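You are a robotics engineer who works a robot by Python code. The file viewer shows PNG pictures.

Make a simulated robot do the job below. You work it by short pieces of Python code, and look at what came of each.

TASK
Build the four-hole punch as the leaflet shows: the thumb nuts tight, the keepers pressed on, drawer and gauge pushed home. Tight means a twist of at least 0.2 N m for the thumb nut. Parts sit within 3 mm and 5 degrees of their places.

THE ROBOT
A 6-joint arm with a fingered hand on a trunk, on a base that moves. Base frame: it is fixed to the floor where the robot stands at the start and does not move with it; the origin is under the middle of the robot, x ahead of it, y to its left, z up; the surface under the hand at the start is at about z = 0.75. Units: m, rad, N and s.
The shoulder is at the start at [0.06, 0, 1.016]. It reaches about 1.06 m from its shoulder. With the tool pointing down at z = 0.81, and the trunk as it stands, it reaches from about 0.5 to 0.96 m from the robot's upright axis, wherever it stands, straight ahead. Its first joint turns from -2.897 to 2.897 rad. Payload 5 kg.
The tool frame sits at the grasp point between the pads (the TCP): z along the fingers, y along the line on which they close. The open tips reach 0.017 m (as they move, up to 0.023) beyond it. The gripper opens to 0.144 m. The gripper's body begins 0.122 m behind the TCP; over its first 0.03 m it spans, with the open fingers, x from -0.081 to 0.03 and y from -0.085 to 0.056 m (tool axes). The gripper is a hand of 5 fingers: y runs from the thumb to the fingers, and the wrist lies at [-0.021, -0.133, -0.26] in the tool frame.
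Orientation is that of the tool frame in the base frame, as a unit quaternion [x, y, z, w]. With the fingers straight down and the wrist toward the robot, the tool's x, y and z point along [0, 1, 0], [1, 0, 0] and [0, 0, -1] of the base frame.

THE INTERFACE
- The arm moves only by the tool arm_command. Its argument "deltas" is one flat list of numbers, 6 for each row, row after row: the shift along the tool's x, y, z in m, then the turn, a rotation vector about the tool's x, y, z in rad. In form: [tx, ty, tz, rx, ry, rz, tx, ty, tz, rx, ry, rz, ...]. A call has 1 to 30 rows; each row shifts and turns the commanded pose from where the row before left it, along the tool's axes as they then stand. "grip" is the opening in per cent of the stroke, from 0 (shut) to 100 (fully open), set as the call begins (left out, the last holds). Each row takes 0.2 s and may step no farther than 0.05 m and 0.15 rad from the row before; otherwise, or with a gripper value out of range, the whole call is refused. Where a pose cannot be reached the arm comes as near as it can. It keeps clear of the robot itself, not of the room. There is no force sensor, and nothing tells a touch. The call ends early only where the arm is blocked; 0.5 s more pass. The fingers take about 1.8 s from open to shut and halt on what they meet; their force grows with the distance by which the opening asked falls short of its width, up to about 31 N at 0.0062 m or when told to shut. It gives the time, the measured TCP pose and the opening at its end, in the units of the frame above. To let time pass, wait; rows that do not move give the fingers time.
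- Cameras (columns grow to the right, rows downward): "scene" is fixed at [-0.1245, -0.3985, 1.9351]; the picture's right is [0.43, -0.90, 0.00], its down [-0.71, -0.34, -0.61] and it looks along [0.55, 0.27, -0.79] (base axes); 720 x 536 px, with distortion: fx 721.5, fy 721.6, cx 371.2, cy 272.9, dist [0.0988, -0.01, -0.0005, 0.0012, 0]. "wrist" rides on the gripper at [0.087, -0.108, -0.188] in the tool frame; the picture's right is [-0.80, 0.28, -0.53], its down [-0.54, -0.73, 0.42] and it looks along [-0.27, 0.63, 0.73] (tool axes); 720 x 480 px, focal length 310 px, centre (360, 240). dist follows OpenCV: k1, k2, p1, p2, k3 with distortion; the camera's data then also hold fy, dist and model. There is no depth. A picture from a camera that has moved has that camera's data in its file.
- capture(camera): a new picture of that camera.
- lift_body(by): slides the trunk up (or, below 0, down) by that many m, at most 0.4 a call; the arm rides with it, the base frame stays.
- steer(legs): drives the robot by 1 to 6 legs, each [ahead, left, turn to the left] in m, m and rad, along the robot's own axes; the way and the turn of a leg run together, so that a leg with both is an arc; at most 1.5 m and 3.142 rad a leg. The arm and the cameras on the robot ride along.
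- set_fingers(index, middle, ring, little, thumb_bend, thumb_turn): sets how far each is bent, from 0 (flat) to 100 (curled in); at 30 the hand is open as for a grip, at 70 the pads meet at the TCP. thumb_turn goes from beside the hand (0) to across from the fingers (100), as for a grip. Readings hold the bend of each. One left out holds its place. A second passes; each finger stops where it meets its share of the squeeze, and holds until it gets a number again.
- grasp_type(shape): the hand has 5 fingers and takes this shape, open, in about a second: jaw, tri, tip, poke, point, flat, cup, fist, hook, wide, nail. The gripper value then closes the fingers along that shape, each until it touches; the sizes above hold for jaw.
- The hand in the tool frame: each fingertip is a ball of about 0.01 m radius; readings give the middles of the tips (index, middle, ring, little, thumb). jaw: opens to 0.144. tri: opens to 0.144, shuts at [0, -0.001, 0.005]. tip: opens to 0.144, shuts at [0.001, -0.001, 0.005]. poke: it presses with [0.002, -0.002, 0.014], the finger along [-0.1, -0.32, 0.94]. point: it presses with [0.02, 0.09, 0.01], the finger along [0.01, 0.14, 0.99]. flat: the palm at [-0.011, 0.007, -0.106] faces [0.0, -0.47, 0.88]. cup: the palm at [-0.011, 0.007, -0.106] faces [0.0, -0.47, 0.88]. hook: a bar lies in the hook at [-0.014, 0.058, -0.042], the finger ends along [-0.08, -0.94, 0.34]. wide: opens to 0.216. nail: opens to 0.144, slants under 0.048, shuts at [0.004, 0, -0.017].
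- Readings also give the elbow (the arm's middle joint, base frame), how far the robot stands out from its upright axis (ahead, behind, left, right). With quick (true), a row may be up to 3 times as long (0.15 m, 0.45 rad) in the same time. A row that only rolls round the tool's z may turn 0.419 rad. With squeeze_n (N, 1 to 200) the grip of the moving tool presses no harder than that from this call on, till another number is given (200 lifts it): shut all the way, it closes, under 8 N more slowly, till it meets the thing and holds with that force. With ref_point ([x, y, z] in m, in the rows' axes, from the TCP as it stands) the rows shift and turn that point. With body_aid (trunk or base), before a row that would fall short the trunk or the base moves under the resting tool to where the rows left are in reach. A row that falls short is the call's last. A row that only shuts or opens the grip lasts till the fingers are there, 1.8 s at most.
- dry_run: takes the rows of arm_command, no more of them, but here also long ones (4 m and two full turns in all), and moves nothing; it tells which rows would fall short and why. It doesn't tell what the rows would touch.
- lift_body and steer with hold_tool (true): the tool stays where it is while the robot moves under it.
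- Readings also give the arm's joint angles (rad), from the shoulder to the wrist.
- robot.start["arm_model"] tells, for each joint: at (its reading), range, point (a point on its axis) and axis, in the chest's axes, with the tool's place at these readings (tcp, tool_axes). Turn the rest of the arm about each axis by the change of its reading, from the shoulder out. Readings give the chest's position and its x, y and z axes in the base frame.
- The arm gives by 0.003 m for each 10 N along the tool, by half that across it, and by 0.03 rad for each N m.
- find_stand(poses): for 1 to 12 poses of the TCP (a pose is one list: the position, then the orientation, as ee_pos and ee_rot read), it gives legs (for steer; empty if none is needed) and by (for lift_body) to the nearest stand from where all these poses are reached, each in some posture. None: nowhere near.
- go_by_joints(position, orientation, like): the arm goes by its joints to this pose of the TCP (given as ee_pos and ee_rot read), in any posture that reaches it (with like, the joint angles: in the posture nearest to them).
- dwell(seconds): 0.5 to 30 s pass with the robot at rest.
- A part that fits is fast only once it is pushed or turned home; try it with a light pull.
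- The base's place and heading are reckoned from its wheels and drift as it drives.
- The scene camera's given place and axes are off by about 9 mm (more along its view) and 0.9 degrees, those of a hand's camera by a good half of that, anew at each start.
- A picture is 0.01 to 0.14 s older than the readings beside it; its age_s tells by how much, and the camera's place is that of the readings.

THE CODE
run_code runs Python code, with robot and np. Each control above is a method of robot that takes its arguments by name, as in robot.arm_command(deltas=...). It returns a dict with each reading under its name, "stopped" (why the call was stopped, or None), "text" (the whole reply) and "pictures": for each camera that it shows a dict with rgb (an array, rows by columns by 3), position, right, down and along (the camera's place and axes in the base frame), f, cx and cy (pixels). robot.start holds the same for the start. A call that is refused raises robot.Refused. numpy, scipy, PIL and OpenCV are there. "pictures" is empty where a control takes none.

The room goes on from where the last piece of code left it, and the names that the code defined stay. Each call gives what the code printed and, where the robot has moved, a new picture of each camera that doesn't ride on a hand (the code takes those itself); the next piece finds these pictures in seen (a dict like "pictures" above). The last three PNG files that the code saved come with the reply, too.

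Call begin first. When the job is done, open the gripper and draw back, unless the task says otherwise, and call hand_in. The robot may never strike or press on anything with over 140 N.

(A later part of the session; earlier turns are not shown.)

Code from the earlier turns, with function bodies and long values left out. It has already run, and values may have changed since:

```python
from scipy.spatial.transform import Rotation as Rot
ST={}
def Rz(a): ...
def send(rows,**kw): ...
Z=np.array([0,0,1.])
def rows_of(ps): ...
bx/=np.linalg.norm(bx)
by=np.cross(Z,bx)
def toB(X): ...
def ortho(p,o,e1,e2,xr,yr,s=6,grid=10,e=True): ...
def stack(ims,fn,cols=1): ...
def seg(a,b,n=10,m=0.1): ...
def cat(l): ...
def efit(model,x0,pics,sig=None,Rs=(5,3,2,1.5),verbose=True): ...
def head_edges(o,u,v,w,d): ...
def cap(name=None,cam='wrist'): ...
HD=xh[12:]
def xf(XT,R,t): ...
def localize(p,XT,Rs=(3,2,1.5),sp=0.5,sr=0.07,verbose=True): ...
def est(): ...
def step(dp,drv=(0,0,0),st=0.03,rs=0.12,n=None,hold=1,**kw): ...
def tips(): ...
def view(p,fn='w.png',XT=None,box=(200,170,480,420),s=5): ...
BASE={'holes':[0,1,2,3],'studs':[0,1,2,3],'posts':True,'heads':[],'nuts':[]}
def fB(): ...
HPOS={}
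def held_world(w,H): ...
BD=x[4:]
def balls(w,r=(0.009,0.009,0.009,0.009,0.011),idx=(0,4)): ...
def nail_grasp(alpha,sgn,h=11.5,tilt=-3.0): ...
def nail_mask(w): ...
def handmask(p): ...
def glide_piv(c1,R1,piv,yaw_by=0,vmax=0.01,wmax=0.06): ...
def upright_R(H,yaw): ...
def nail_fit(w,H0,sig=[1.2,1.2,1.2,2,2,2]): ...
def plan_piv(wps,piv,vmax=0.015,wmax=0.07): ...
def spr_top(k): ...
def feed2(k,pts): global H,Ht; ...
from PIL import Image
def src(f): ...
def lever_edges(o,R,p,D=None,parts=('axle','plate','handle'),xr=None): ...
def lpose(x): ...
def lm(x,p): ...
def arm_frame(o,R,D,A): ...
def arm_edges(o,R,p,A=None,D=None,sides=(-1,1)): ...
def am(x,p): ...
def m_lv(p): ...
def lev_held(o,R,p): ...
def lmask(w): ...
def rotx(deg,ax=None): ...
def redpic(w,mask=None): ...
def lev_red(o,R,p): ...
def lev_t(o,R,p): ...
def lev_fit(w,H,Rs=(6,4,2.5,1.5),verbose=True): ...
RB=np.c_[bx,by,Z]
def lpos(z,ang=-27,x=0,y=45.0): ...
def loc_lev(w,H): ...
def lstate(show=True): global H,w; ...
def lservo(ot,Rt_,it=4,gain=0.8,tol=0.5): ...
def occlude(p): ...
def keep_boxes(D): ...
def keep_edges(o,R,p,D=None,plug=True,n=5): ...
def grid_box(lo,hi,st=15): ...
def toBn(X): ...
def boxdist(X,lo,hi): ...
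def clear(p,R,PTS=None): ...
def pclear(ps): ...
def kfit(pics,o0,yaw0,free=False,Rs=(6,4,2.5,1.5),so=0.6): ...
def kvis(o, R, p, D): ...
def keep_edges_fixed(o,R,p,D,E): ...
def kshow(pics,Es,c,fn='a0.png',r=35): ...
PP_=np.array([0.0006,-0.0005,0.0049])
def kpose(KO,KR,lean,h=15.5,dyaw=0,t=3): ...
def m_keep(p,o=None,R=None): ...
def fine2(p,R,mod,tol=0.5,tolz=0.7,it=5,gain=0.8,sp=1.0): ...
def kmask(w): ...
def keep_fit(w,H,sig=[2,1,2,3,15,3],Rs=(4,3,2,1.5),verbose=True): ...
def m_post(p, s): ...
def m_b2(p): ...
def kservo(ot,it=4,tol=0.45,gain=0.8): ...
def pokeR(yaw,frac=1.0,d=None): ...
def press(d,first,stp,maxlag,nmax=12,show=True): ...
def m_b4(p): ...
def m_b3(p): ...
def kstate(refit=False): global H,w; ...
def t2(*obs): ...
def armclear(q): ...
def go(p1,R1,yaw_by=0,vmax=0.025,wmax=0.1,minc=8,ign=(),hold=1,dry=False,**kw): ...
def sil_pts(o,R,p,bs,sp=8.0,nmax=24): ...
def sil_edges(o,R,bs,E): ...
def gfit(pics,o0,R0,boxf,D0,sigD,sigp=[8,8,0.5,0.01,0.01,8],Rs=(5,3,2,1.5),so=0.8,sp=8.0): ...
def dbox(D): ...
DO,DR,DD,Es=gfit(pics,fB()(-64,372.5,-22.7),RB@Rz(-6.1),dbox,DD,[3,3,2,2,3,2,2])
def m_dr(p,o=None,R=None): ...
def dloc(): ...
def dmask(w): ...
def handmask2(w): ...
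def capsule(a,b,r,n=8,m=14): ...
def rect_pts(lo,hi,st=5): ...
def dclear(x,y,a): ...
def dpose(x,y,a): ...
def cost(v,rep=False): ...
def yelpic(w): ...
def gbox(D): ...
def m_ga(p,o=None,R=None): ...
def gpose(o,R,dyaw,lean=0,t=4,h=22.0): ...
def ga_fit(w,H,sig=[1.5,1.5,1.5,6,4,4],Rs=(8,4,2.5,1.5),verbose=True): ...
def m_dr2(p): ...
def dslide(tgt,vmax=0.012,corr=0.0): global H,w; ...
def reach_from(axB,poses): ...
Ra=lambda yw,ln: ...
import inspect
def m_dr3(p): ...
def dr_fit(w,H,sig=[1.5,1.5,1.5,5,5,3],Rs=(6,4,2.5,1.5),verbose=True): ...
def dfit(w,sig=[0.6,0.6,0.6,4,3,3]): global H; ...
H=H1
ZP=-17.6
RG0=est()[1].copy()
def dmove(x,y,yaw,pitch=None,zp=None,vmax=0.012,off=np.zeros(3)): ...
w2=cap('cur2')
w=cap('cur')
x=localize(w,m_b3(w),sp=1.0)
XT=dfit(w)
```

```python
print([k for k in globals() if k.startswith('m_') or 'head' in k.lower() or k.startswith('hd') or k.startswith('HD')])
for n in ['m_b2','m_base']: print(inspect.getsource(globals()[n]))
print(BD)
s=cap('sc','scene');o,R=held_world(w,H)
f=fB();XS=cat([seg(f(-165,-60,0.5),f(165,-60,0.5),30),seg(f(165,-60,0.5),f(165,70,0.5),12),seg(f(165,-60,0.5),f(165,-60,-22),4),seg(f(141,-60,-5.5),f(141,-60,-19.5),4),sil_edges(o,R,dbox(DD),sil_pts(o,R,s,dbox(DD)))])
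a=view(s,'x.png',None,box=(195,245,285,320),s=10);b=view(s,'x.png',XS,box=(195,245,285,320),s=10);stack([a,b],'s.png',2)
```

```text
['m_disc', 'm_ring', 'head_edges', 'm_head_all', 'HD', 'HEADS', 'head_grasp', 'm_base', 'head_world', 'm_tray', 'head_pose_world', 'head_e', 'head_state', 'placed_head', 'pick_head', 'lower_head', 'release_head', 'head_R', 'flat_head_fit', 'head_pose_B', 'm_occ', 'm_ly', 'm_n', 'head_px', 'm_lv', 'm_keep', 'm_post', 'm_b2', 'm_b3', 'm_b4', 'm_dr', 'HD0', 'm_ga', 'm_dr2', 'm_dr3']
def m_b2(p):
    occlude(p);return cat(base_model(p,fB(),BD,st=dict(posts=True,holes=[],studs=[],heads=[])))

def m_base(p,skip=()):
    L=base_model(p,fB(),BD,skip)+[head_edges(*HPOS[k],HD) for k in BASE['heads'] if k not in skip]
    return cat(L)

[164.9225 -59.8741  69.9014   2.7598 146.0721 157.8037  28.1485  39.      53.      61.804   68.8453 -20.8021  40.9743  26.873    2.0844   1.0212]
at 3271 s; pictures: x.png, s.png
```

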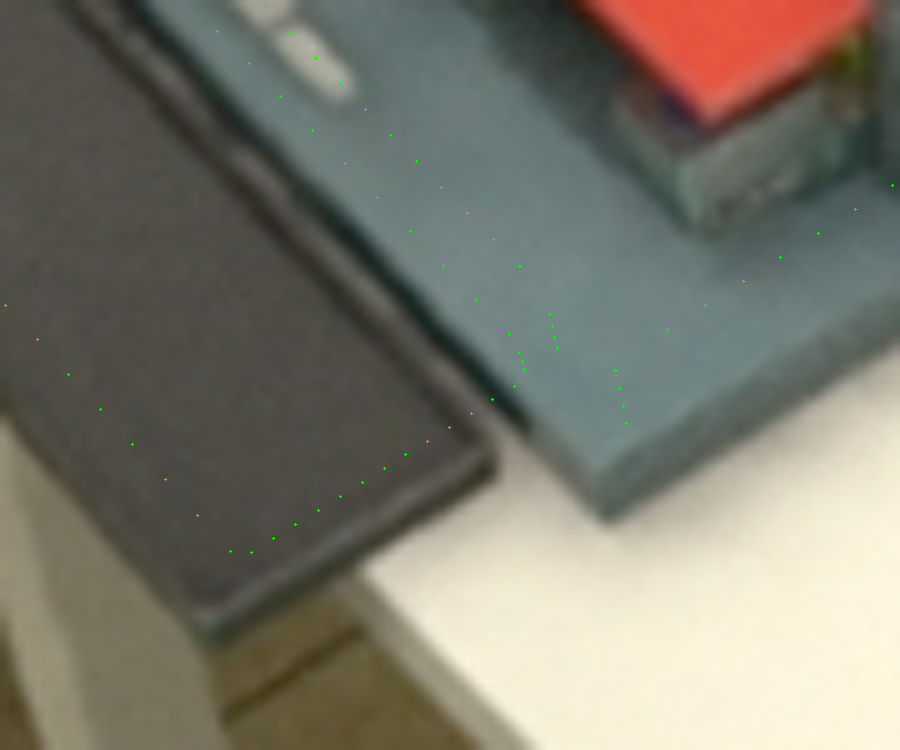

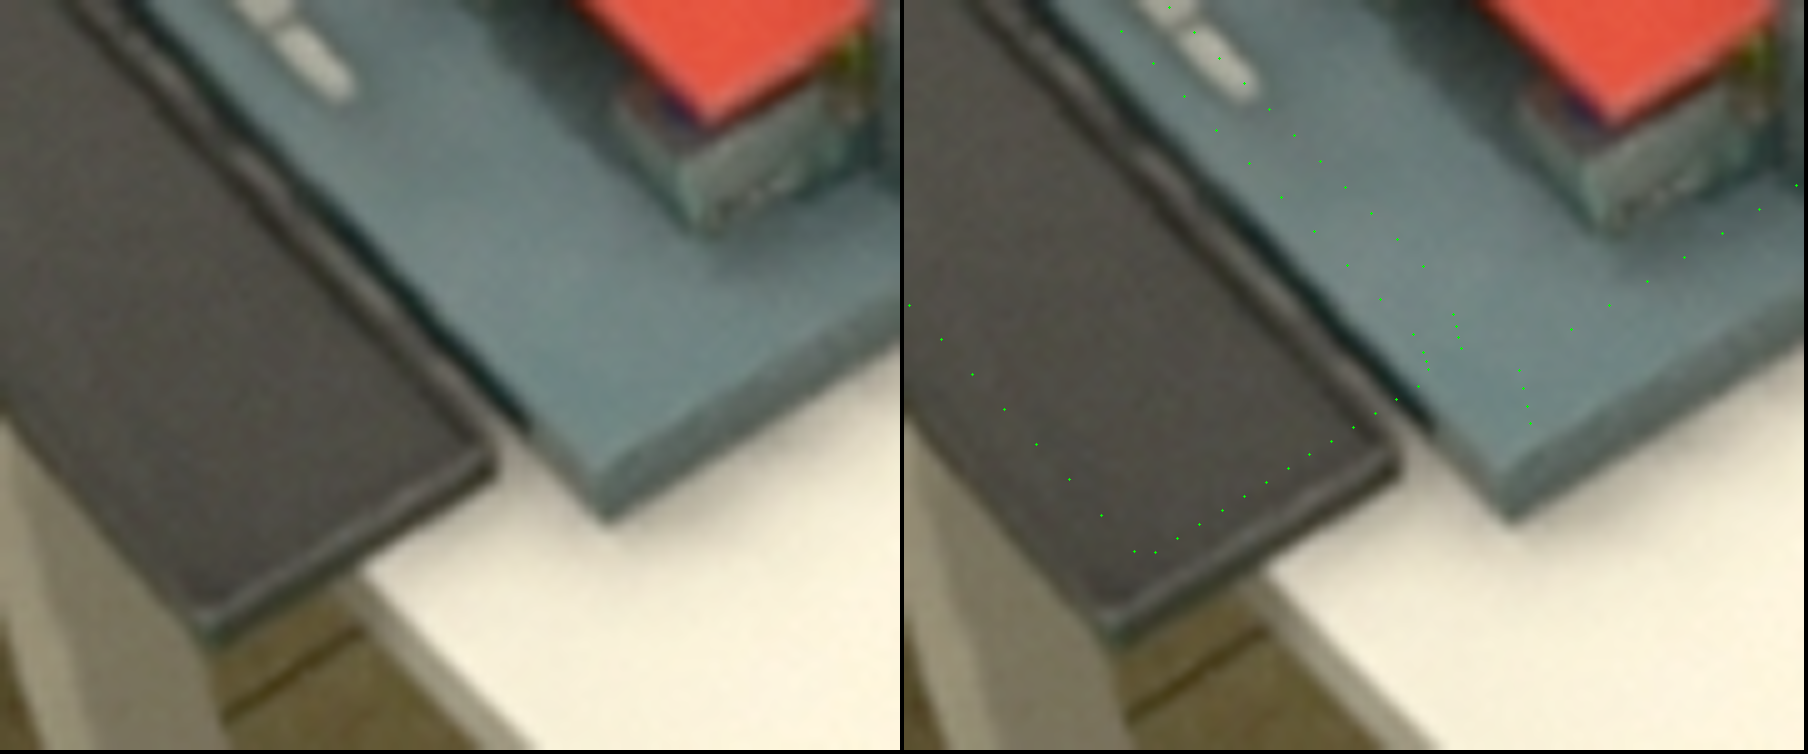

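```python
def scene_fit(show=True):
    s=cap('sc','scene');s['cx']+=-1.8;s['cy']+=9.2;f=fB();o,R=held_world(w,H)
    XB_=cat([seg(f(165,-55,-21.5),f(165,65,-21.5),24),seg(f(165,-55,0.5),f(165,20,0.5),16),seg(f(145,-60,-21.5),f(163,-60,-21.5),6),seg(f(-60,-60,0.5),f(135,-60,0.5),0+1),seg(f(-165,-55,0.5),f(-165,-20,0.5),8),seg(f(100,70,0.5),f(163,70,0.5),1)])
    x=efit(lambda x,p:xf(XB_,np.eye(3),RB@np.r_[x,0]*1e-3),np.zeros(2),[s],sig=[5,5],Rs=(3,2,1.5))
    d=RB@np.r_[x,0]*1e-3;s['position']=s['position']-d
    g=lambda a,b,c:o+R@np.array([a,b,c])*1e-3
    XD=cat([seg(g(139.1,30,0),g(139.1,67,0),14),seg(g(139.1,3,0),g(139.1,25,0),6)])
    y=efit(lambda x,p:xf(XD,np.eye(3),bx*x[0]*1e-3),np.zeros(1),[s],sig=[5],Rs=(3,2,1.5))
    print('drawer right side at x_B',toB(g(139.1,60,0))[0]+y[0])
    XS=cat([XB_,seg(f(141,-60,-5.5),f(141,-60,-19.5),4),sil_edges(o,R,dbox(DD),sil_pts(o,R,s,dbox(DD),sp=3))])
    if show:
        a=view(s,'x.png',XS,box=(160,185,320,320),s=6);b=view(s,'x.png',XS,box=(225,270,270,310),s=20);stack([a,b],'s.png',2)
    return s
s=scene_fit()
w=cap('cur');XH=cat([head_edges(*HPOS[k],HD) for k in BASE['heads']]+[seg(fB()(0,-60,0.5),fB()(110,-60,0.5),20),seg(fB()(0,70,0.5),fB()(110,70,0.5),20)])
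view(w,'w.png',XH,box=(380,330,560,480),s=8)
```

```text
[ 3.33 -2.13] sd [0.21 0.35] n 56 med 0.34
[-2.88] sd [0.24] n 20 med 0.11
drawer right side at x_B 137.54770910744938
at 3271 s; pictures: x.png, s.png, w.png
```

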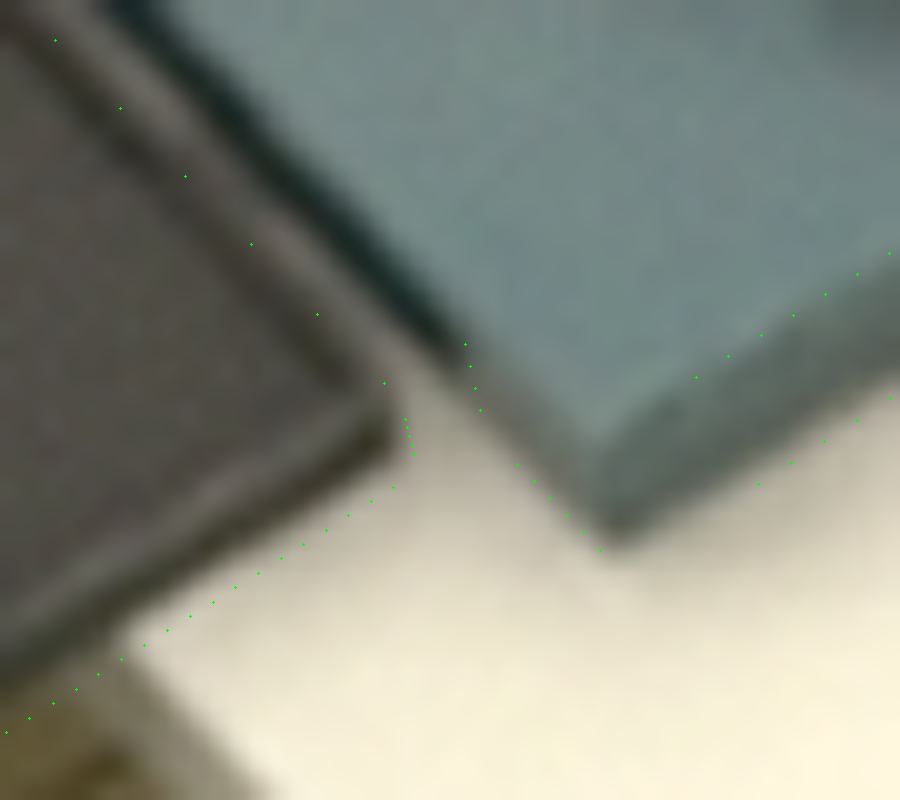

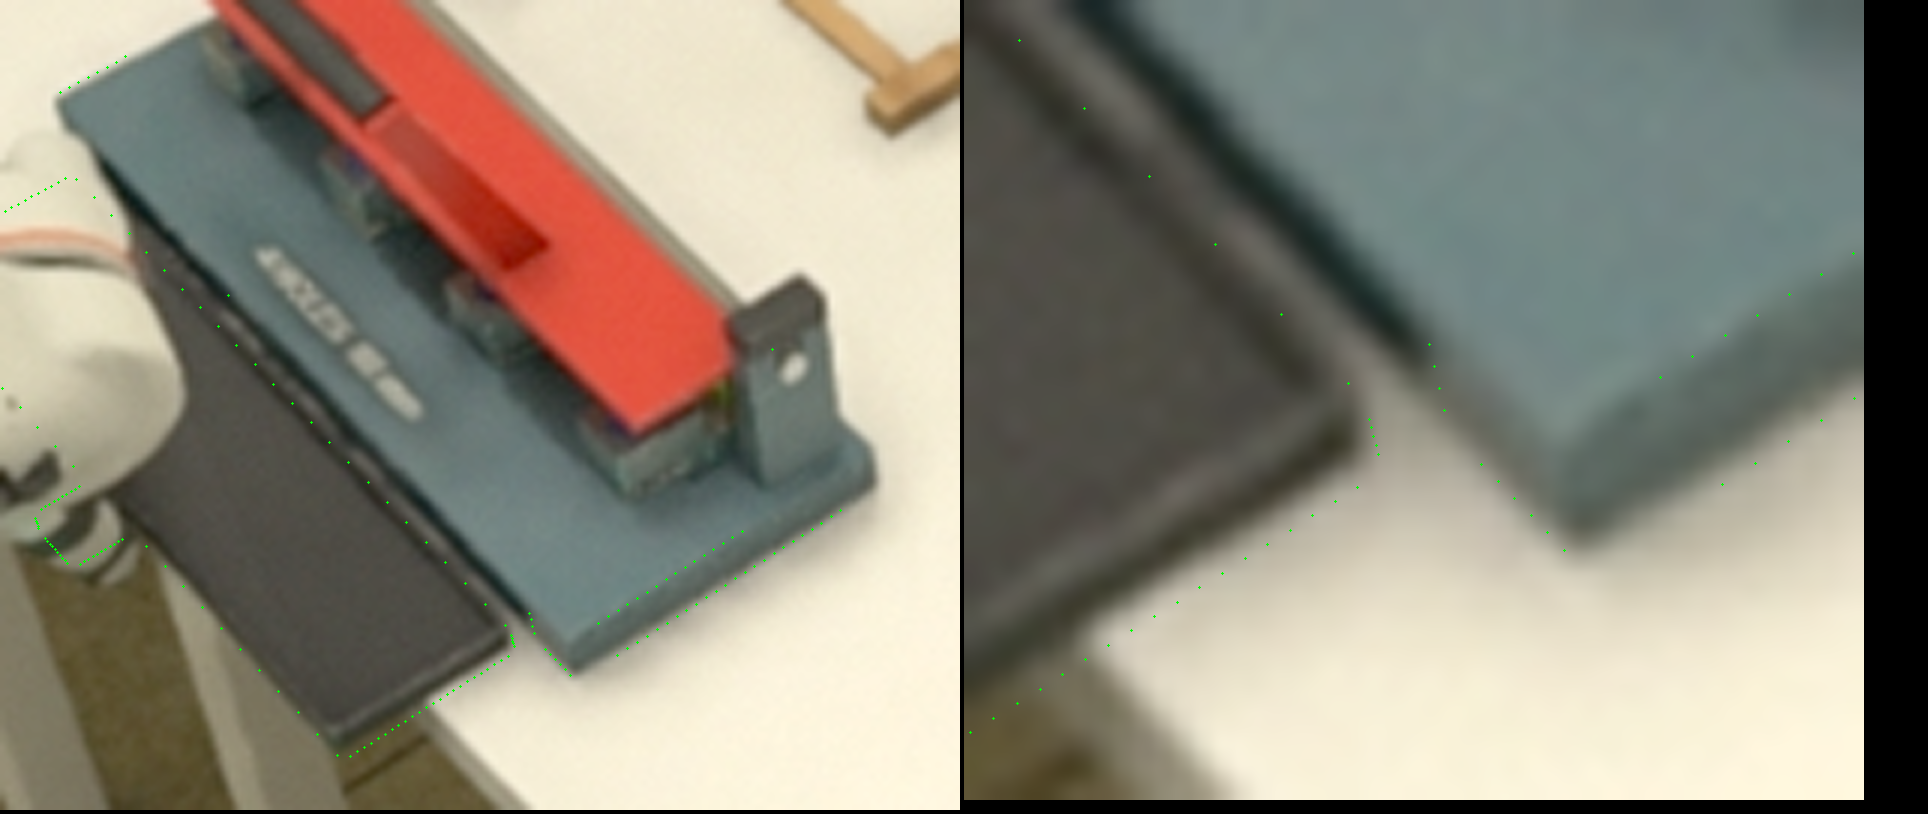

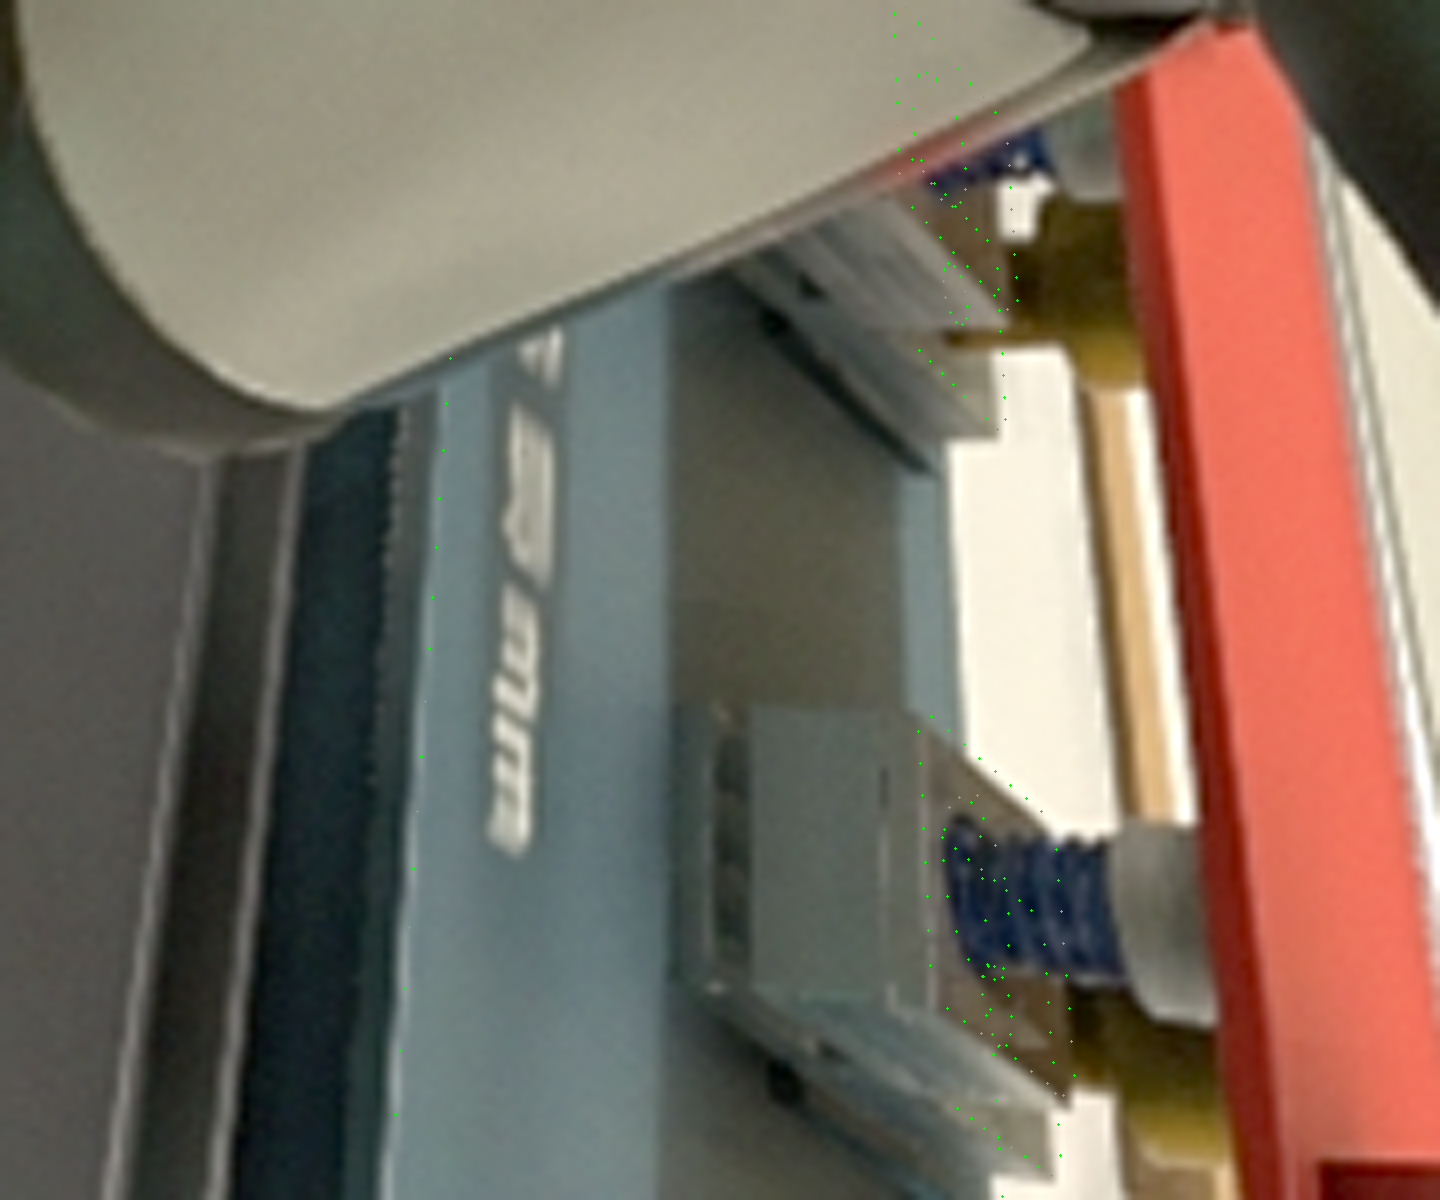

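```python
TH=4.6
def zp_for(y,th): return ZP-(-106.4-y+15.5)*np.sin(np.radians(th))
w=cap('cur');XT=dfit(w)
dmove(-0.3,-133.0,0.0,pitch=TH,zp=zp_for(-133,TH),vmax=0.004)
def look():
    global w,XT
    w=cap('cur');XH=cat([head_edges(*HPOS[k],HD) for k in BASE['heads']]+[seg(fB()(0,-60,0.5),fB()(110,-60,0.5),20),seg(fB()(0,70,0.5),fB()(110,70,0.5),20)])
    XT=dfit(w);print(tips(),'pinch',np.round(toB(w['Pt']+w['Rt']@PP_),1))
    a=view(w,'x.png',cat([XT,XH,seg(fB()(0,-60,-5.5),fB()(110,-60,-5.5),10)]),box=(300,270,500,480),s=5)
    s=cap('sc','scene');b=view(s,'x.png',None,box=(195,245,285,320),s=10)
    stack([a,b],'w.png',2)
look()
```

```text
in hand: shift [-0.3 -0.2  0. ] turn [ 0.35 -0.    0.66] w 0.0137 t 3271.2 | o [   0.9 -137.1  -23.3] [ 0.26 -0.27 -0.4 ]
   nose corners [[-137.7, -66.5, -23.6], [140.5, -68.4, -22.3]]
n 6 err 0.0000 dq 0.06 minq5 0.28 {'wall': 590, 'leaf': 526, 'stand': 523, 'handle': 52, 'table': -13, 'arm': 92} [-0.45  0.26  0.    2.04  1.16  0.28 -2.03]
in hand: shift [-0.  -0.3 -0.1] turn [-2.24 -0.22  0.94] w 0.0143 t 3273.1 | o [   0.4 -132.   -24.2] [1.74 0.08 0.18]
   nose corners [[-139.0, -62.9, -21.9], [139.2, -62.0, -22.2]]
[[0.6, 15.0, 5.3], [-12.2, -4.4, -83.1], [-0.2, -20.0, 3.7]] pinch [  -2.  -147.5  -18.2]
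at 3273 s; pictures: scene, x.png
```

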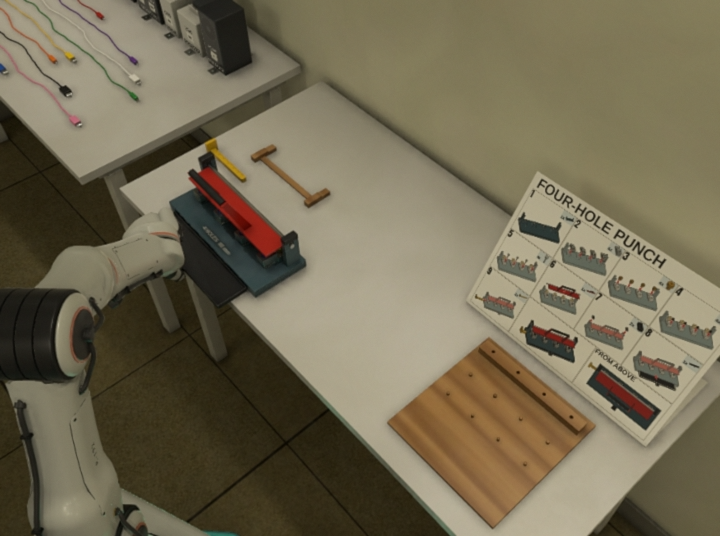

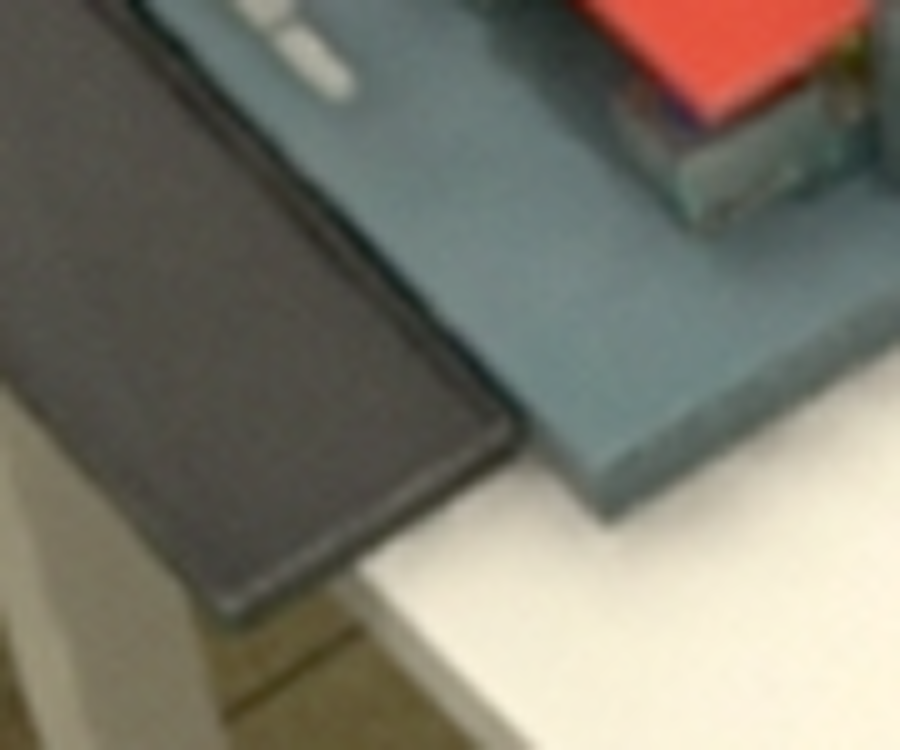

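```python
p0,R0=est();print(toB(p0),np.round(np.degrees(Rot.from_matrix(R0@RG0.T).as_rotvec())@RB,2),ST['stopped'],np.round(ST['joint angles'],3))
print({k:v for k,v in ST.items() if k not in('pictures','text')})
print(zp_for(-133,TH))
w=cap('cur')
view(w,'w.png',cat([XT,balls(w)]),box=(290,230,460,400),s=7)
```

```text
[  -2.0818 -148.5763  -13.6277] [ 4.29  0.38 -1.13] None [-0.44   0.258  0.     2.042  1.15   0.297 -2.026]
{'stopped': None, 't': 3273.1, 'ee_pos': [0.5507562511706691, 0.3801605778829398, 0.7593744227057552], 'ee_rot': [0.20105110529362227, 0.9643652330069636, 0.0002076661101742071, 0.17198286921209358], 'gripper_width': 0.0143, 'shape': 'tip', 'bend': [67.0, 100.0, 100.0, 100.0, 65.0, 100.0], 'fingertips': [[0.0006, 0.015, 0.0053], [-0.0122, -0.0044, -0.0831], [-0.0361, -0.0055, -0.0924], [-0.0528, -0.0072, -0.0988], [-0.0002, -0.02, 0.0037]], 'joint angles': [-0.44, 0.258, 0.0, 2.042, 1.15, 0.297, -2.026], 'elbow': [0.1317, 0.1233, 1.2473], 'trunk travel left (down, up)': [-0.325, 0.265], 'robot x, y, heading': [-0.0432, 0.0737, -0.001], 'stands out': [0.651, 0.319, 0.38, 0.319], 'chest position': [-0.044298564566016704, 0.0688327960619068, 0.9162003087545014], 'chest axes': [[0.9999959994858892, 0.002976767128235364, -0.0009746125803656806], [-0.002977104766786791, 0.999995744531176, -0.001362999173487289], [0.0009694474573555983, 0.0013667905994842768, 0.9999996060274647]], 'arm_model': {'at': [0.82554, -0.39392, 0.0, 2.11604, 0.21642, 1.19642, -1.34896], 'range': [[-2.86234, 2.86234], [-1.46608, 2.05949], [0.0, 0.0], [0.03491, 2.56563], [-2.86234, 2.86234], [-2.86234, 2.86234], [-3.00197, 3.00197]], 'point': [[0.0599, 0.0, -0.1714], [0.0599, 0.0, 0.0002], [0.0323, 0.0299, 0.0982], [-0.0077, 0.0731, 0.3419], [0.0844, -0.0266, 0.3608], [0.2714, -0.2293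, 0.3188], [0.3135, -0.2293, 0.2628]], 'axis': [[0.0001, 0.0, -1.0], [0.7349, 0.6782, 0.0001], [0.0, 0.0, 0.0], [0.7349, 0.6782, 0.0001], [0.6705, -0.7265, -0.1508], [0.9758, 0.1896, 0.1085], [0.6016, -0.0008, -0.7988]], 'slides': [False, False, False, False, False, False, False], 'tcp': [0.4047, -0.2082, 0.0585], 'tool_axes': [[0.001, 1.0, -0.0003], [1.0, -0.001, -0.0003], [-0.0003, -0.0003, -1.0]]}, "joints allow a turn about the tool's z of": [0.0, -1.745]}
-20.97637471424496
at 3273 s; pictures: w.png
```

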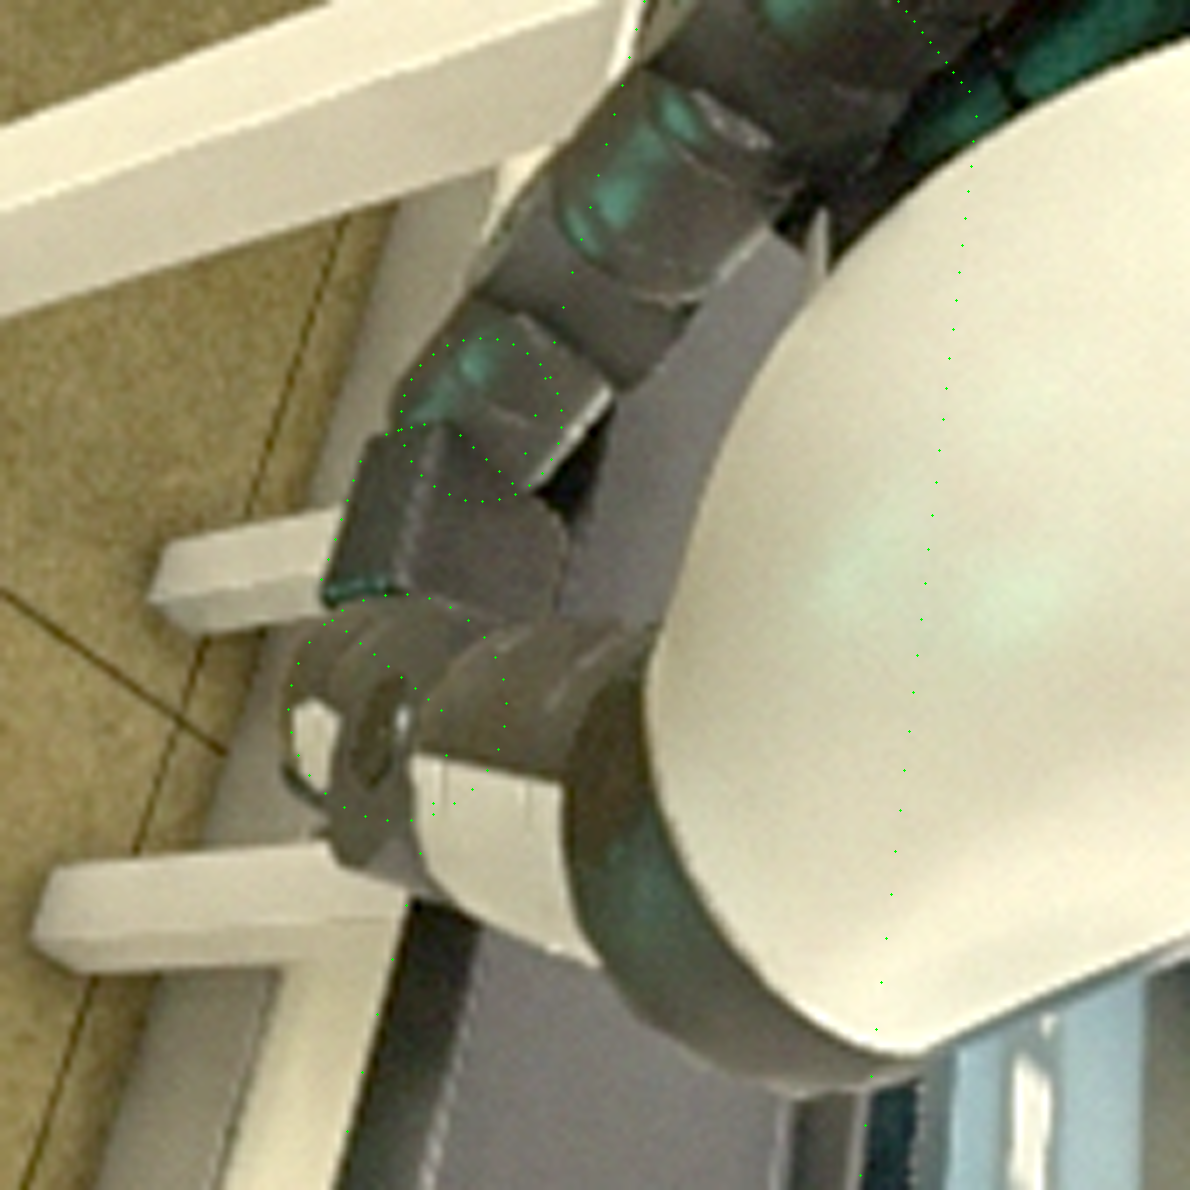

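```python
def look():
    global w,XT
    w=cap('cur');XH=cat([head_edges(*HPOS[k],HD) for k in BASE['heads']]+[seg(fB()(0,-60,0.5),fB()(110,-60,0.5),20),seg(fB()(0,70,0.5),fB()(110,70,0.5),20)])
    XT=dfit(w);print(tips(),'pinch',np.round(toB(w['Pt']+w['Rt']@PP_),1))
    a=view(w,'x.png',cat([XT,XH,seg(fB()(0,-60,-5.5),fB()(110,-60,-5.5),10)]),box=(300,290,500,480),s=5)
    s=cap('sc','scene');b=view(s,'x.png',None,box=(195,245,285,320),s=10)
    stack([a,b],'w3.png',2)
step(-Z*0.002-by*0.0005,st=0.001)
look()
```

```text
in hand: shift [ 0. -0.  0.] turn [-1.01  0.18  1.12] w 0.0155 t 3274.0 | o [  -0.6 -132.5  -25.9] [3.02 0.42 0.48]
   nose corners [[-140.2, -64.3, -21.3], [138.0, -61.8, -23.3]]
[[1.3, 14.6, 4.8], [-11.9, -4.4, -84.8], [1.5, -20.3, 4.2]] pinch [  -2.9 -148.3  -20.4]
at 3274 s; pictures: scene, x.png
```

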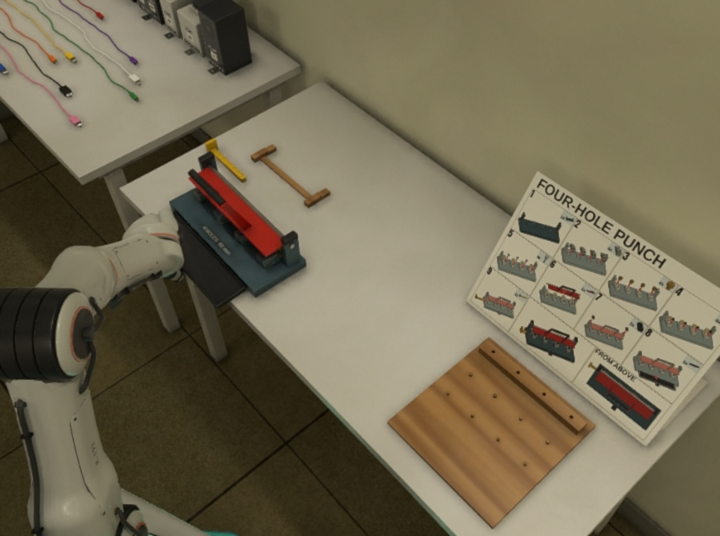

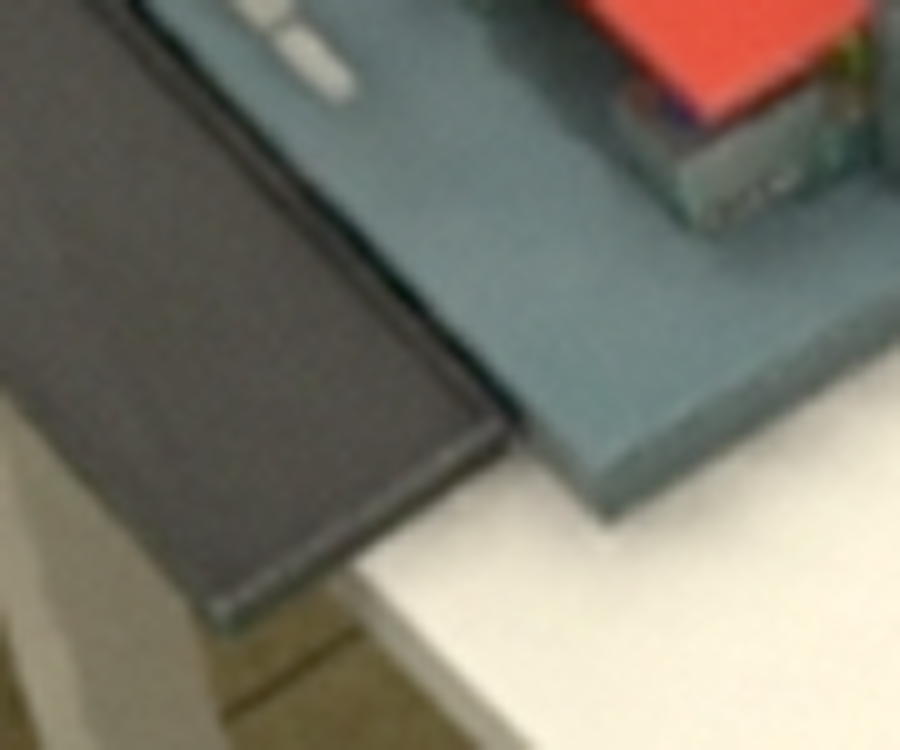

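```python
def look():
    global w,XT
    w=cap('cur');XH=cat([head_edges(*HPOS[k],HD) for k in BASE['heads']]+[seg(fB()(0,-60,0.5),fB()(110,-60,0.5),20),seg(fB()(0,70,0.5),fB()(110,70,0.5),20)])
    x=localize(w,XH,sp=0.8,verbose=False);print('vis',np.round(x[:3]@RB,1))
    XT=dfit(w);print(tips(),'pinch',np.round(toB(w['Pt']+w['Rt']@PP_),1))
    a=view(w,'x.png',cat([XT,XH,seg(fB()(0,-60,-5.5),fB()(110,-60,-5.5),10)]),box=(310,350,450,480),s=7)
    s=cap('sc','scene');b=view(s,'x.png',None,box=(195,245,285,320),s=10)
    stack([a,b],'w3.png',2)
look()
# profile across the nose in the plane x=70
print(toB(w['position']))
im=ortho(w,fB()(0,-60,0),bx,Z,(20,100),(-25,8),s=20,grid=5);Image.fromarray(im).save('w.png')
```

```text
vis [-0.4  0.9  0.7]
in hand: shift [-0.3 -0.4  0. ] turn [ 0.15 -0.05  0.88] w 0.0155 t 3274.0 | o [  -1.2 -131.8  -24.9] [4.18 0.23 0.23]
   nose corners [[-140.6, -63.0, -19.3], [137.6, -61.8, -20.4]]
[[1.3, 14.6, 4.8], [-11.9, -4.4, -84.8], [1.5, -20.3, 4.2]] pinch [  -3.3 -147.4  -19.7]
[ 114.4935 -291.9316  126.7441]
at 3274 s; pictures: x.png, w3.png, w.png
```

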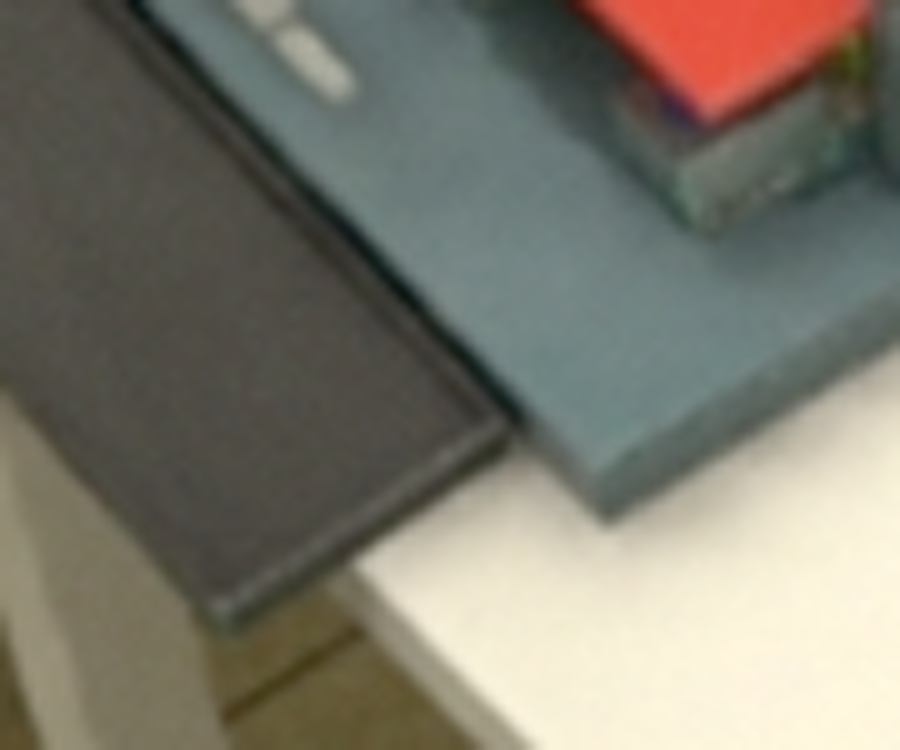

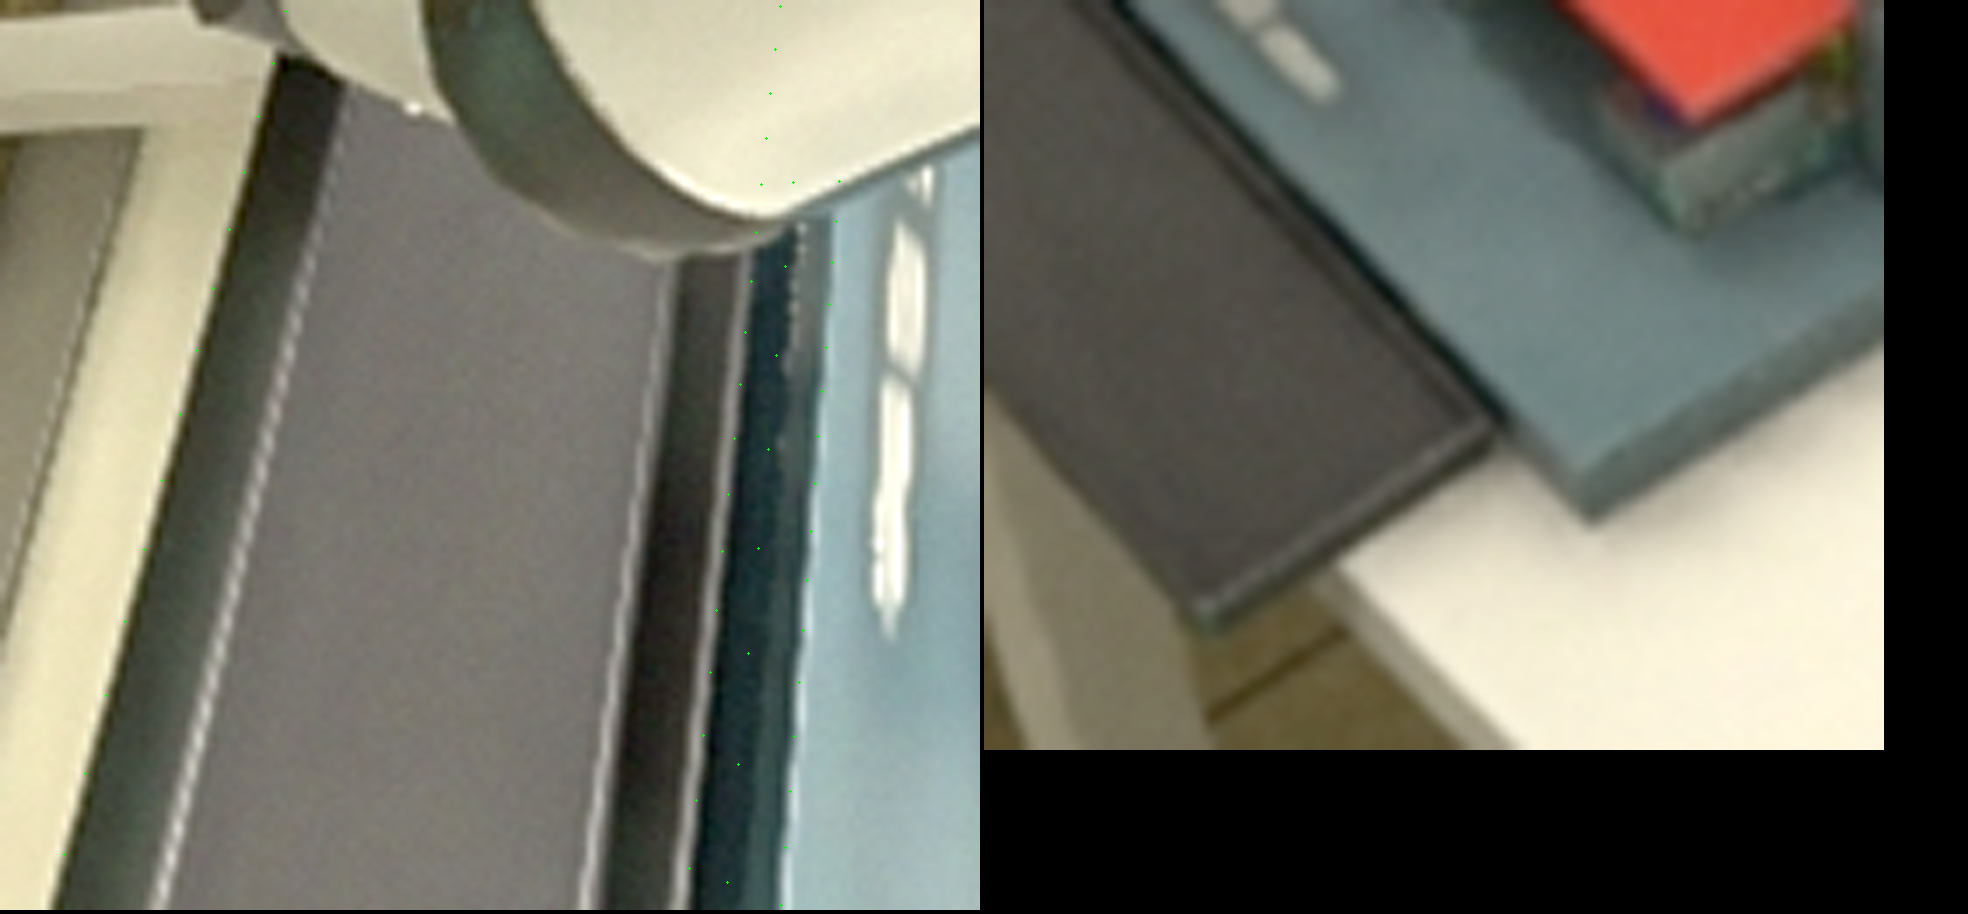

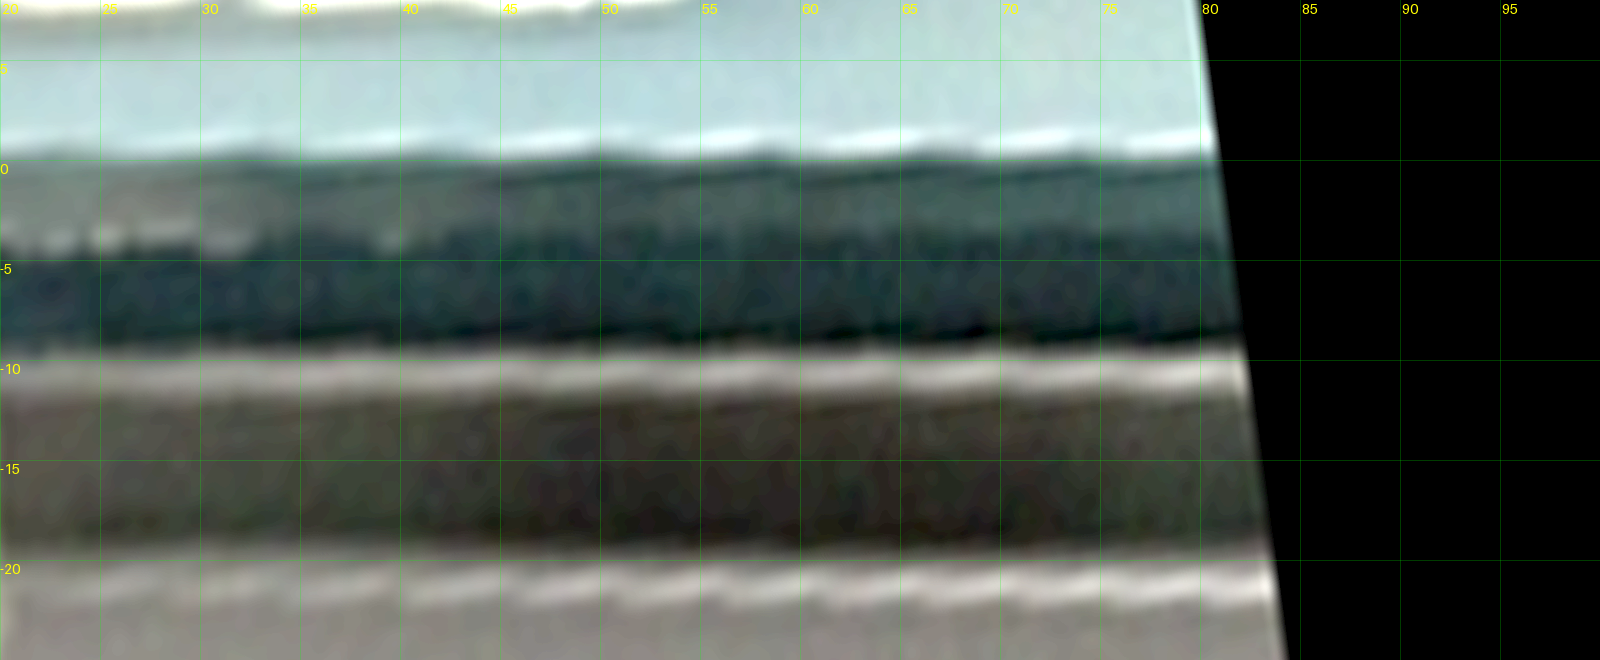

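```python
step(-Z*0.0014+bx*0.001,st=0.001)
w=cap('cur');XT=dfit(w);print('pinch',np.round(toB(w['Pt']+w['Rt']@PP_),1))
step(by*0.006,st=0.001)
look()
im=ortho(w,fB()(0,-60,0),bx,Z,(20,100),(-25,8),s=12,grid=5);Image.fromarray(im).save('w.png')
```

```text
in hand: shift [ 0.  -0.1  0. ] turn [0.72 0.29 1.23] w 0.0155 t 3274.7 | o [   0.5 -133.3  -27.1] [4.77 0.52 0.64]
   nose corners [[-139.3, -65.5, -20.1], [138.9, -62.3, -22.5]]
pinch [  -1.8 -149.1  -22.1]
vis [-0.5  0.7  0.6]
in hand: shift [-0.1 -1.  -0.6] turn [1.82 0.66 1.28] w 0.0162 t 3276.2 | o [   0.1 -129.4  -26.8] [5.67 0.91 0.73]
   nose corners [[-139.8, -62.1, -17.8], [138.3, -58.3, -22.1]]
[[2.1, 14.4, 4.6], [-11.9, -4.4, -84.8], [2.4, -18.0, 2.3]] pinch [  -2.  -144.5  -21.4]
at 3276 s; pictures: scene, x.png, w3.png, w.png
```

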